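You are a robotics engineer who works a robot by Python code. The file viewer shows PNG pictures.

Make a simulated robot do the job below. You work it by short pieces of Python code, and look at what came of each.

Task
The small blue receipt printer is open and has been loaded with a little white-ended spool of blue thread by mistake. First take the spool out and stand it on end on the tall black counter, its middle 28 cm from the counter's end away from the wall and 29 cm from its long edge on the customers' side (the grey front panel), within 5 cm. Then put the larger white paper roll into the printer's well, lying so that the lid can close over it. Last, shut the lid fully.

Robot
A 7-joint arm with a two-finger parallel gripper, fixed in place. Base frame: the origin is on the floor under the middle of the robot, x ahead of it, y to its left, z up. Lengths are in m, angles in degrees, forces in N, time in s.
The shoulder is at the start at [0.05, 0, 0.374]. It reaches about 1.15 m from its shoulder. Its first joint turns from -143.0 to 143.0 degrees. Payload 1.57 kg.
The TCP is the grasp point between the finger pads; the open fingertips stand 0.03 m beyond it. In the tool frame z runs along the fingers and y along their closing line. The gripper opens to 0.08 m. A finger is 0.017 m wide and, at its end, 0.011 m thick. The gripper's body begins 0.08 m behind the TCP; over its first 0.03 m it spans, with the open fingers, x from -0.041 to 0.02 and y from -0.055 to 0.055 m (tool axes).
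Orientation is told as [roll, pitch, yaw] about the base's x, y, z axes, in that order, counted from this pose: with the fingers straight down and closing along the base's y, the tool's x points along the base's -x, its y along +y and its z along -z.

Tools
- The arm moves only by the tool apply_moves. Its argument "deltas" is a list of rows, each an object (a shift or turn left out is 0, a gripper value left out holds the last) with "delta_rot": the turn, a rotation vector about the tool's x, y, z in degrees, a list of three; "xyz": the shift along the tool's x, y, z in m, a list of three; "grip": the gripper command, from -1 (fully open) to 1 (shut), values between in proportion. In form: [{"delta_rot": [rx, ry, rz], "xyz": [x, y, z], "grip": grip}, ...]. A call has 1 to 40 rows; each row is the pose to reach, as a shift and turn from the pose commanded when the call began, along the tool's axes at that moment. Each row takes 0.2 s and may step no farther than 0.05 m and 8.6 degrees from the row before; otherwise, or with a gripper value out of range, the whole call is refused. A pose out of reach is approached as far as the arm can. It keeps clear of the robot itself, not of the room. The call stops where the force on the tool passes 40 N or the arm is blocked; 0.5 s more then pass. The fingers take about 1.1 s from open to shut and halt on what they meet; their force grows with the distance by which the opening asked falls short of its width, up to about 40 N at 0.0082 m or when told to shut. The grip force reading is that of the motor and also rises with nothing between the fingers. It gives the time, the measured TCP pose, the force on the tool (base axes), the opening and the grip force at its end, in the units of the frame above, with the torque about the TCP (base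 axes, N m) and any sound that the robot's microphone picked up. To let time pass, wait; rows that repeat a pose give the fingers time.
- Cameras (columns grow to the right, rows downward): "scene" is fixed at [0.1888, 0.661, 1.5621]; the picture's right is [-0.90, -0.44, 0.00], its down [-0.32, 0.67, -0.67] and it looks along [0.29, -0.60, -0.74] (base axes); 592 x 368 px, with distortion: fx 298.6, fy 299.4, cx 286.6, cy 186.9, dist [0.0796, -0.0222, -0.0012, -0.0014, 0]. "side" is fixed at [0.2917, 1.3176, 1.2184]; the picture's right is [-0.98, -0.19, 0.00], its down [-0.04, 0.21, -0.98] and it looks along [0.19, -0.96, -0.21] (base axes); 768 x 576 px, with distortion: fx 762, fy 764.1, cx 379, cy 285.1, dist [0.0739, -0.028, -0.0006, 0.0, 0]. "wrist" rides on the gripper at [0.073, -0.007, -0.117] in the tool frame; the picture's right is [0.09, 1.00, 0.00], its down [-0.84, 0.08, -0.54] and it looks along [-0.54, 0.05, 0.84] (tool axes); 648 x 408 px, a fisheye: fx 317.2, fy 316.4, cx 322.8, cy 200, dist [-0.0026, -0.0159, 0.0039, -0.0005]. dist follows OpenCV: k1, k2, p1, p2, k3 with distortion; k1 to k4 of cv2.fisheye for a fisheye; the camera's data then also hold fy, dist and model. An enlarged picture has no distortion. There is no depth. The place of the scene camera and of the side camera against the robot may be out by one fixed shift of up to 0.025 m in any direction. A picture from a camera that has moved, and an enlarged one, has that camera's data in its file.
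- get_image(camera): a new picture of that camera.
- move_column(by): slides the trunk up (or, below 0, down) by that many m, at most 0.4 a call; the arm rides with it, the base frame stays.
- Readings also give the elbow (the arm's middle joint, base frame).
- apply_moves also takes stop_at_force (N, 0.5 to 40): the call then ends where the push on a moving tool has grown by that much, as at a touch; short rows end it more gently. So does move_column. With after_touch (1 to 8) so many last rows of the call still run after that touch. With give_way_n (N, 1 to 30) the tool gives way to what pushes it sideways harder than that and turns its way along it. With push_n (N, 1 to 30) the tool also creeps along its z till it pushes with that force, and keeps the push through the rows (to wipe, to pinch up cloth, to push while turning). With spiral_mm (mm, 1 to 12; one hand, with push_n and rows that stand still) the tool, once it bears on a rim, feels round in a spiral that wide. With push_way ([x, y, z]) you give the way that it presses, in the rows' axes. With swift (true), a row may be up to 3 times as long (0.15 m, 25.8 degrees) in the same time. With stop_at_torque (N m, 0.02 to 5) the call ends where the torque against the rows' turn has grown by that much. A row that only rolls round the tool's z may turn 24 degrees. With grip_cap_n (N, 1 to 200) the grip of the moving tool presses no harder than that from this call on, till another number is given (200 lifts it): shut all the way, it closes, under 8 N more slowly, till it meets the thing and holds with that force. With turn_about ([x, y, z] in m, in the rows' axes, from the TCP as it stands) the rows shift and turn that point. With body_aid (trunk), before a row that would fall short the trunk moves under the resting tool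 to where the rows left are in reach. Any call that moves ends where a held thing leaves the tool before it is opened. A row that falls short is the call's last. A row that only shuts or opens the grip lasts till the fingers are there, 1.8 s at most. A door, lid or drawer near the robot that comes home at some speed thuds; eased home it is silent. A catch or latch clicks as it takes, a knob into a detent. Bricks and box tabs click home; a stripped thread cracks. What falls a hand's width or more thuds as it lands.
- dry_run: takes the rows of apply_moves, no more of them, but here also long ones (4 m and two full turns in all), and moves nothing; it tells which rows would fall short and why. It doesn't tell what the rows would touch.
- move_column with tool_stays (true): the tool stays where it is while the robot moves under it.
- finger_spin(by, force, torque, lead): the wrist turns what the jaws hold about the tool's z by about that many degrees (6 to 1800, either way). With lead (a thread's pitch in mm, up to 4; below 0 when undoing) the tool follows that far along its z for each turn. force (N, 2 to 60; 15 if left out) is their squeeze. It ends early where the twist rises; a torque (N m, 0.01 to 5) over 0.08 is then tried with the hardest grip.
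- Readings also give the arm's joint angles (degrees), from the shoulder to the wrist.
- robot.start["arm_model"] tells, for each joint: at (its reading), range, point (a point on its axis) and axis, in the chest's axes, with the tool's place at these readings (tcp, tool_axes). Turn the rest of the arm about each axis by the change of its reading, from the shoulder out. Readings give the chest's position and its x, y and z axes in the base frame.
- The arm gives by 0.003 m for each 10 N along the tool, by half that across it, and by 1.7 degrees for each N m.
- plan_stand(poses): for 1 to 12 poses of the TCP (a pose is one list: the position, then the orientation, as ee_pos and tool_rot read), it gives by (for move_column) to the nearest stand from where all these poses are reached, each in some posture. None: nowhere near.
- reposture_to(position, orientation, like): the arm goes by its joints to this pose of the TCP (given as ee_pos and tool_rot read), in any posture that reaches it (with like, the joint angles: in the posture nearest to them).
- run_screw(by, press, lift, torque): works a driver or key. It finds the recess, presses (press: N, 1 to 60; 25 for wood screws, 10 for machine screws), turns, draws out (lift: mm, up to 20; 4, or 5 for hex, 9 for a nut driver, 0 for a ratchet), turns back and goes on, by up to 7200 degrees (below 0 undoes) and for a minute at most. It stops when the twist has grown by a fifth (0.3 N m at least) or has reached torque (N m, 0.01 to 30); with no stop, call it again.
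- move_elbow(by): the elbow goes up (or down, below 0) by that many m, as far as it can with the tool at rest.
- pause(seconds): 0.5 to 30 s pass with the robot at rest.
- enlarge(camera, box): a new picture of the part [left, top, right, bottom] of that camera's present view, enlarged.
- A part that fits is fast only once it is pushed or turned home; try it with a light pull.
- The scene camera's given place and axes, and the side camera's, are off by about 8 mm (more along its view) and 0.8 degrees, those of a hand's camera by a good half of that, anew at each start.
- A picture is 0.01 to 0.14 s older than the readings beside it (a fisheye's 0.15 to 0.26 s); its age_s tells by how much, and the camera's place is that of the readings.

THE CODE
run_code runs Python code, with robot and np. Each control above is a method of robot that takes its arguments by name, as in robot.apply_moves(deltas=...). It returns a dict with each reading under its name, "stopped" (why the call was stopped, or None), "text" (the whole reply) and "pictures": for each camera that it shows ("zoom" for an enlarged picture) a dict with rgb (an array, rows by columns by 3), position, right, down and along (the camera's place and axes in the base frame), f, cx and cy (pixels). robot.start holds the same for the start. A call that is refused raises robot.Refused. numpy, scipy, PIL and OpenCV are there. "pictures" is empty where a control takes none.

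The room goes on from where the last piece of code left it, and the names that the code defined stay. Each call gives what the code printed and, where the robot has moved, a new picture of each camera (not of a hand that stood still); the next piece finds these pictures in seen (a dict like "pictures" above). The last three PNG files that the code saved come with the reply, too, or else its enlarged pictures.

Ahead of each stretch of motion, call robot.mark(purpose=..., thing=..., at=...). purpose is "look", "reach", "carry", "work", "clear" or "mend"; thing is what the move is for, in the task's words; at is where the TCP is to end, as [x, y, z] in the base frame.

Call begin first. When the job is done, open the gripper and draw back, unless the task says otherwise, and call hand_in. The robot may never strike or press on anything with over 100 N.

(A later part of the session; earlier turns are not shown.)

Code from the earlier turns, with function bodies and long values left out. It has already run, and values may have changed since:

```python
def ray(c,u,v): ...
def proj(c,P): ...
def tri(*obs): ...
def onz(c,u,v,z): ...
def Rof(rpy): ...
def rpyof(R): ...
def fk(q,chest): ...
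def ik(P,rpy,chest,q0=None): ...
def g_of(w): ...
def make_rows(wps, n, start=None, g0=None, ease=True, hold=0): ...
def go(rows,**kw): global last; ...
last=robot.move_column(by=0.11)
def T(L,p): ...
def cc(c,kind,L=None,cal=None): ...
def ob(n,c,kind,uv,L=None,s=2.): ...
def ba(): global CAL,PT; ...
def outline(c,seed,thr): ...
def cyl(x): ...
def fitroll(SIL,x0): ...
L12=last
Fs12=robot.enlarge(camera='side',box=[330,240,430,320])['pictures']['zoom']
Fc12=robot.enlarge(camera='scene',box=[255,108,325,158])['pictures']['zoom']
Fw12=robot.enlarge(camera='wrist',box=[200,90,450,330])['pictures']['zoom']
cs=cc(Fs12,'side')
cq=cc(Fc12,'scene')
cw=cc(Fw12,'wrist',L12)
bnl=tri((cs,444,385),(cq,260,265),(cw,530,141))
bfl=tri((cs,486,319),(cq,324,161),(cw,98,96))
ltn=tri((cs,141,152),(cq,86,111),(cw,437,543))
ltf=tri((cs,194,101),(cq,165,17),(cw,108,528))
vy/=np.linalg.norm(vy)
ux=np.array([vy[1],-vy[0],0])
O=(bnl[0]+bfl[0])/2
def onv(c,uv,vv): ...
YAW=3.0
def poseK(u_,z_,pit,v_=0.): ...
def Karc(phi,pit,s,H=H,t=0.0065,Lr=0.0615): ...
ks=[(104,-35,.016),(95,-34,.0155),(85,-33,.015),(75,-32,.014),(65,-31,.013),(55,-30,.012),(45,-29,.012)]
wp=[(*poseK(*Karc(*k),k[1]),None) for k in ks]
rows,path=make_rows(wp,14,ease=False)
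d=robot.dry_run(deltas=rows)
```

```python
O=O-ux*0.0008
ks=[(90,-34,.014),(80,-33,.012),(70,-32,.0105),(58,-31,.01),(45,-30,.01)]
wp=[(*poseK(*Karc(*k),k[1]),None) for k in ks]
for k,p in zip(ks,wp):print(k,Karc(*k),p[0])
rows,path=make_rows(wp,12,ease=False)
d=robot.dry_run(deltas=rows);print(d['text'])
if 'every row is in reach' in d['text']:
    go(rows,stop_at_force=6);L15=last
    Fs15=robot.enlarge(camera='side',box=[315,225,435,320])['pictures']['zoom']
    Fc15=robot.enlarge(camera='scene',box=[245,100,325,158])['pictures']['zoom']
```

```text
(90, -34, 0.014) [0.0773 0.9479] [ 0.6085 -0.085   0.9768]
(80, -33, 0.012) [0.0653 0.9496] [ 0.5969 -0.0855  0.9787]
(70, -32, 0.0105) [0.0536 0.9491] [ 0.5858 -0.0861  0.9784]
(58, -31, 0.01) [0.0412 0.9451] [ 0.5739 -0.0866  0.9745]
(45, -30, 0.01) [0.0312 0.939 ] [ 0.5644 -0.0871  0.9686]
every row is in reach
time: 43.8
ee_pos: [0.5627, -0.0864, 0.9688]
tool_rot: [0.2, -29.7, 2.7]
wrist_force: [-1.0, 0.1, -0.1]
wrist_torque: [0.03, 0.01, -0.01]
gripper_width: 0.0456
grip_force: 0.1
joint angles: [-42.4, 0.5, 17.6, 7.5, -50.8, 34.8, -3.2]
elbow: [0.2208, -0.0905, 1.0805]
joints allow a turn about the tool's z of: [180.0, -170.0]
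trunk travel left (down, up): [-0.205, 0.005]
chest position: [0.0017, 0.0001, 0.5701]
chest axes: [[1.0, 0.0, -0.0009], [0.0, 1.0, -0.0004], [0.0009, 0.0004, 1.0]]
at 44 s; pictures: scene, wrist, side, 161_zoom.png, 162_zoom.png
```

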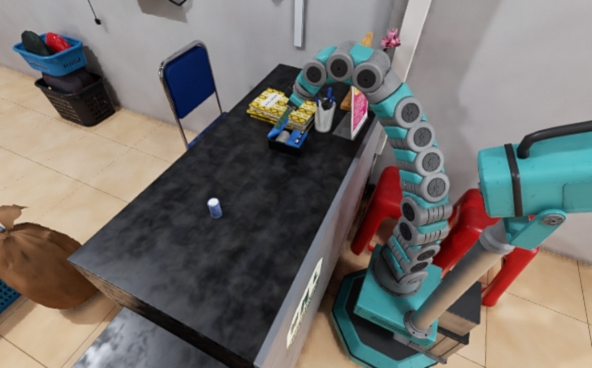

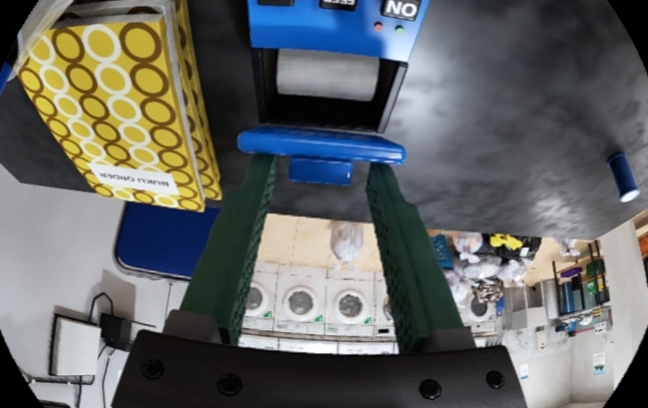

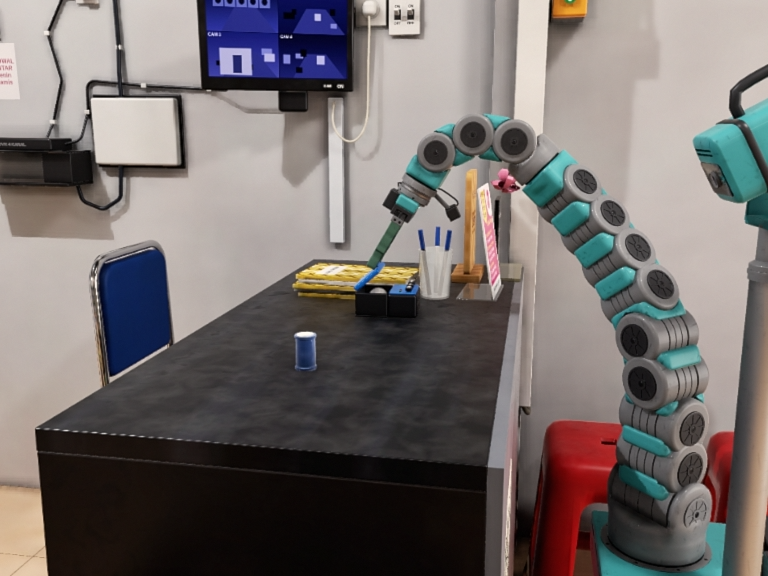

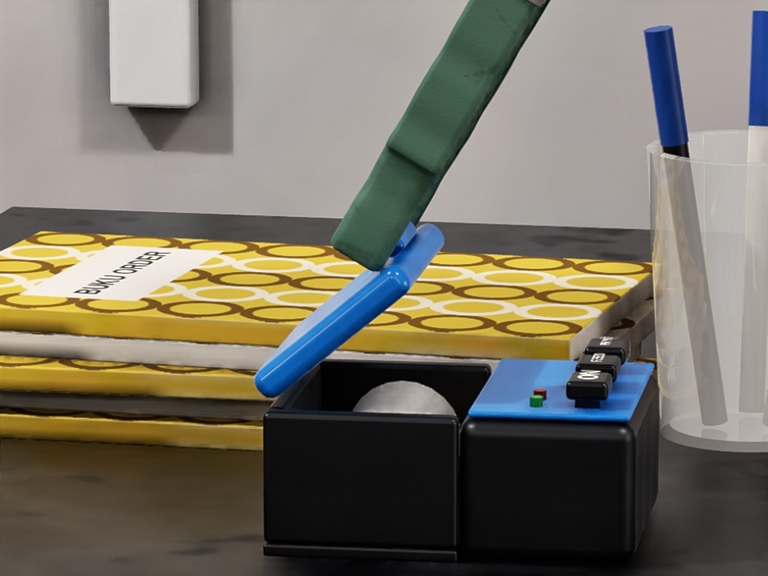

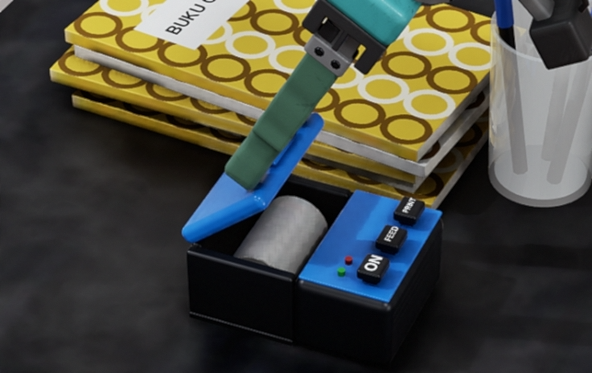

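```python
H2=np.array([0.0635,0.9025])
ks=[(30,-29.5,.011),(15,-29,.011),(3,-29,.011)]
wp=[(*poseK(*Karc(*k,H=H2,t=0.004,Lr=0.06),k[1]),None) for k in ks]
rows,path=make_rows(wp,7,ease=False)
r2,_=make_rows([(wp[-1][0]+[0,0,-0.012],wp[-1][1],None)],1,ease=False)
A=np.array(rows[-1]['xyz']);B=np.array(r2[0]['xyz'])
rows+=[{'xyz':(A+(B-A)*k/8).tolist(),'delta_rot':r2[0]['delta_rot']} for k in range(1,9)]
print(wp[-1][0])
go(rows,stop_at_force=8);L16=last
Fs16=robot.enlarge(camera='side',box=[340,255,430,322])['pictures']['zoom']
Fc16=robot.enlarge(camera='scene',box=[255,108,325,158])['pictures']['zoom']
Fw16=robot.enlarge(camera='wrist',box=[200,40,470,230])['pictures']['zoom']
```

```text
[ 0.5485 -0.0878  0.9387]
time: 46.2
ee_pos: [0.5481, -0.0866, 0.9398]
tool_rot: [-0.2, -29.3, 3.0]
wrist_force: [-1.0, -0.4, 2.6]
wrist_torque: [0.08, 0.02, 0.01]
gripper_width: 0.0455
grip_force: 0.0
joint angles: [-38.7, -1.7, 18.7, 11.6, -51.9, 32.8, 3.0]
elbow: [0.2002, -0.1184, 1.0712]
joints allow a turn about the tool's z of: [180.0, -190.0]
trunk travel left (down, up): [-0.205, 0.005]
chest position: [0.0015, 0.0, 0.5701]
chest axes: [[1.0, -0.0001, -0.0005], [0.0001, 1.0, -0.0002], [0.0005, 0.0002, 1.0]]
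heard: click
stopped in row 9: the force on the tool changed by as much as was asked; the commanded pose now lies on the row's line, as far along as the tool got
at 46 s; pictures: scene, wrist, side, 165_zoom.png, 166_zoom.png, 167_zoom.png
```

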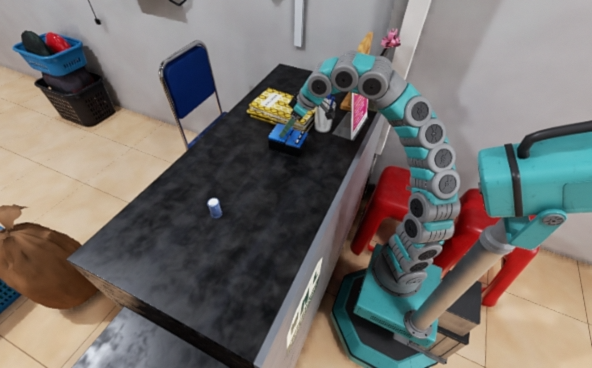

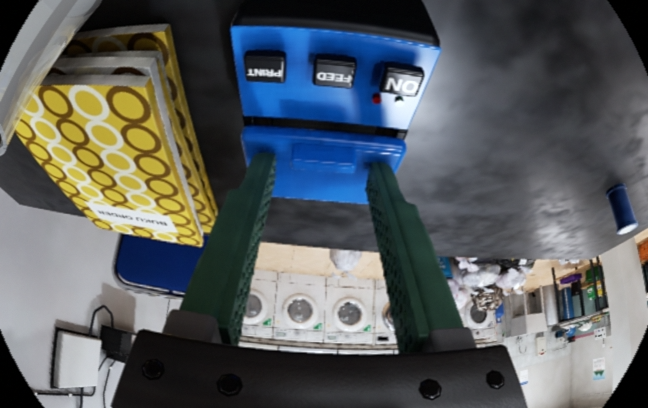

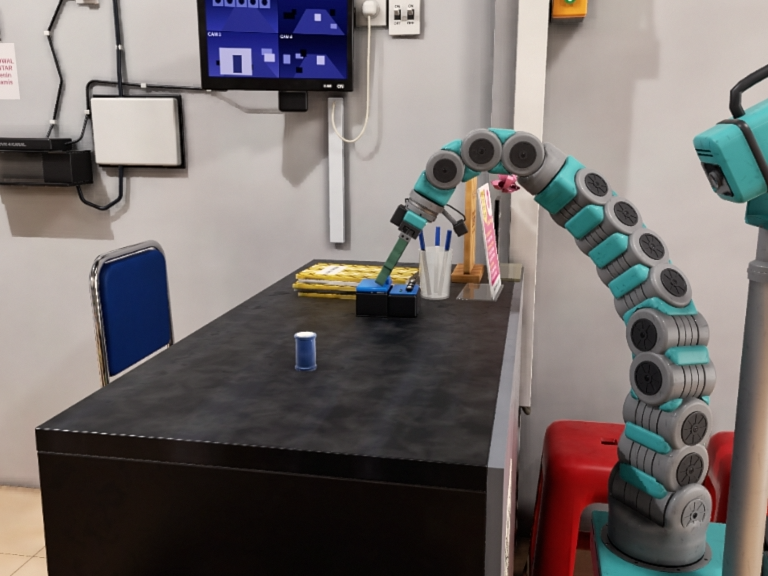

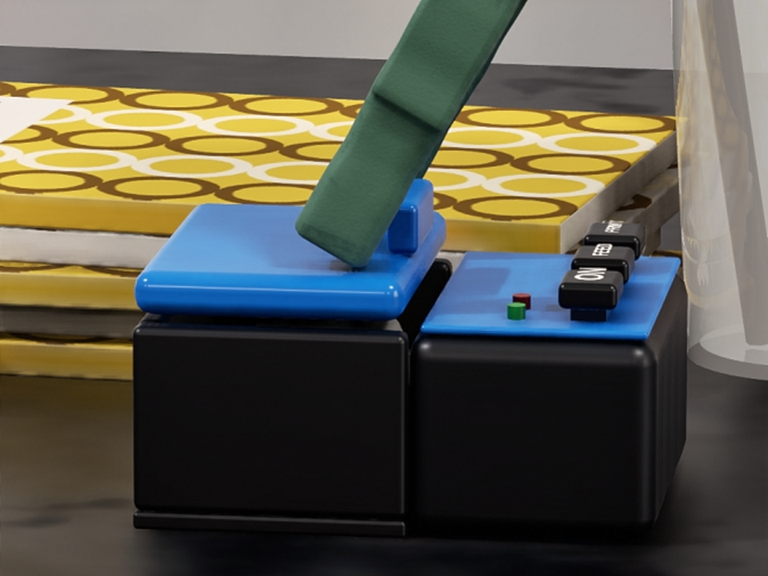

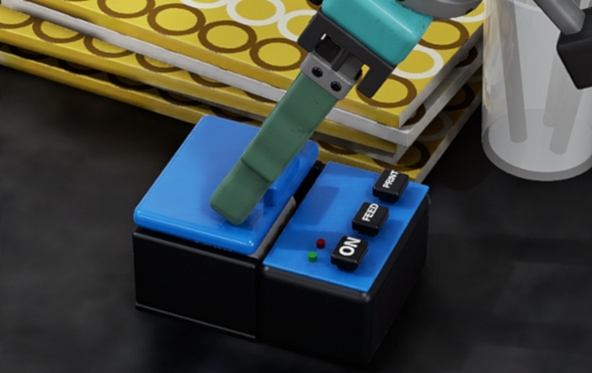

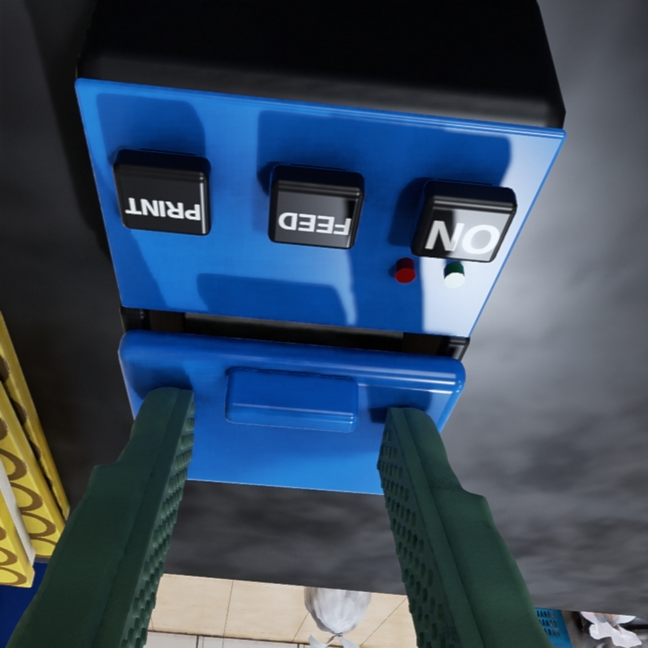

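```python
P=np.array(last['ee_pos'])
wp=[(P+[-0.01,0,0.03],[0,-29.5,3],g_of(0.05)),([0.46,-0.04,1.02],[0,-32,3],-1)]
rows,path=make_rows(wp,9,g0=g_of(0.046))
d=robot.dry_run(deltas=rows);print(d['text'])
if 'every row is in reach' in d['text']:
    robot.mark(purpose='clear',thing="printer's lid",at=[0.46,-0.04,1.02])
    go(rows)
    Fe=robot.enlarge(camera='side',box=[340,255,430,322])['pictures']['zoom']
    Fe2=robot.enlarge(camera='side',box=[275,215,515,390])['pictures']['zoom']
    Fe3=robot.enlarge(camera='scene',box=[185,85,385,230])['pictures']['zoom']
```

```text
every row is in reach
time: 49.0
ee_pos: [0.4615, -0.0418, 1.0196]
tool_rot: [0.0, -31.7, 3.2]
wrist_force: [0.3, -0.3, 0.2]
wrist_torque: [0.0, 0.02, 0.02]
gripper_width: 0.0788
grip_force: 0.1
joint angles: [-41.6, -3.5, 12.0, 11.3, -44.9, 36.1, 8.2]
elbow: [0.1299, -0.0977, 1.108]
joints allow a turn about the tool's z of: [180.0, -190.0]
trunk travel left (down, up): [-0.205, 0.005]
chest position: [0.0014, 0.0001, 0.5701]
chest axes: [[1.0, 0.0, -0.0003], [0.0, 1.0, -0.0004], [0.0003, 0.0004, 1.0]]
at 49 s; pictures: scene, wrist, side, 171_zoom.png, 172_zoom.png, 173_zoom.png
```

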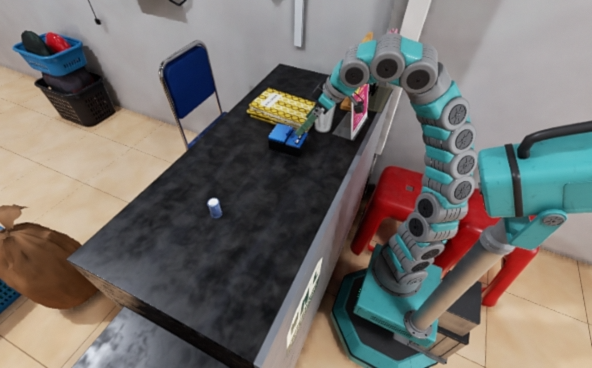

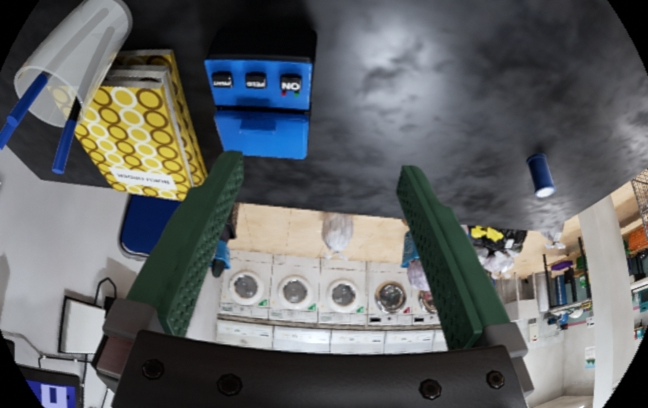

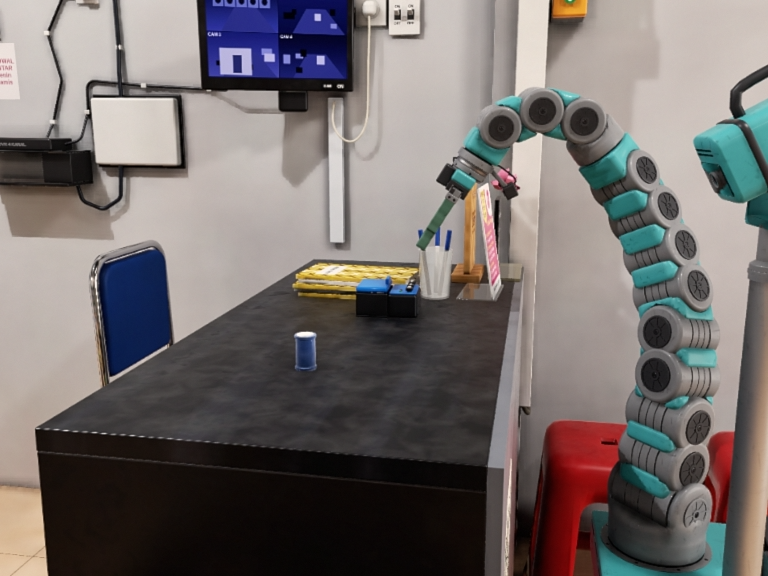

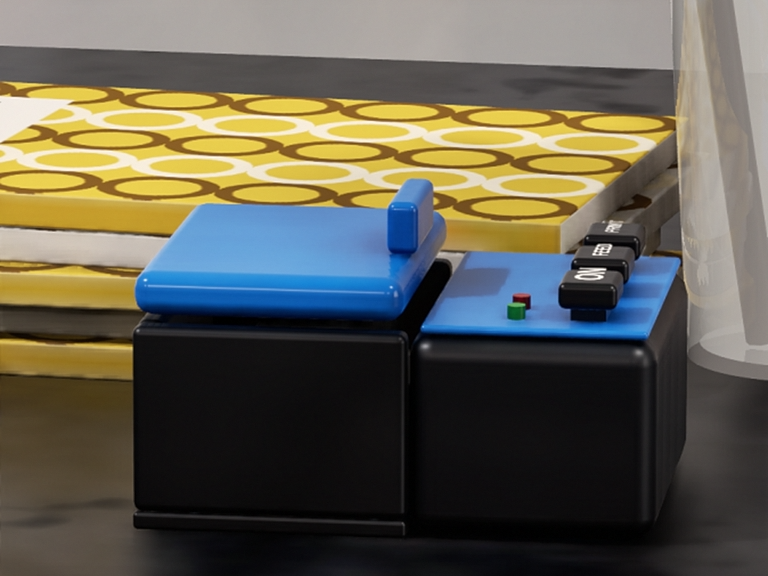

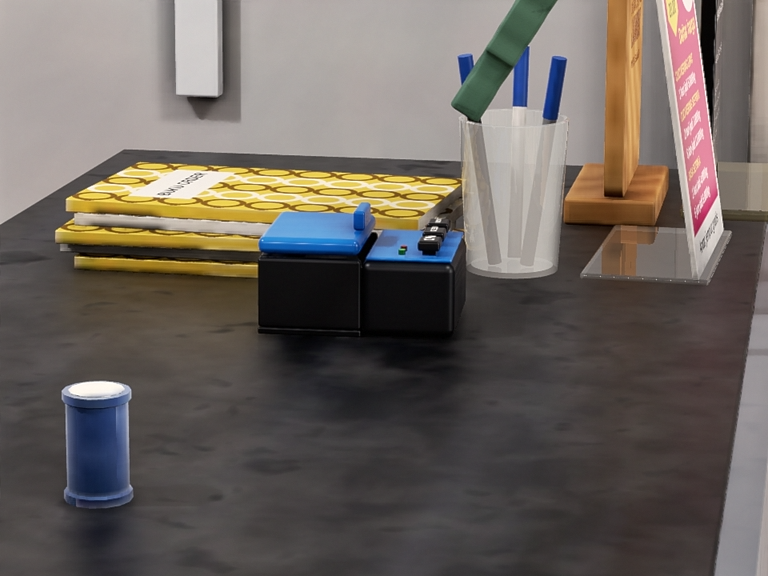

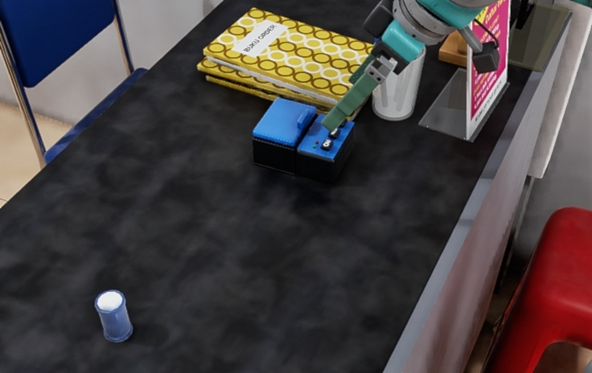

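Request:
hand_in()

```text
Handed in.
```

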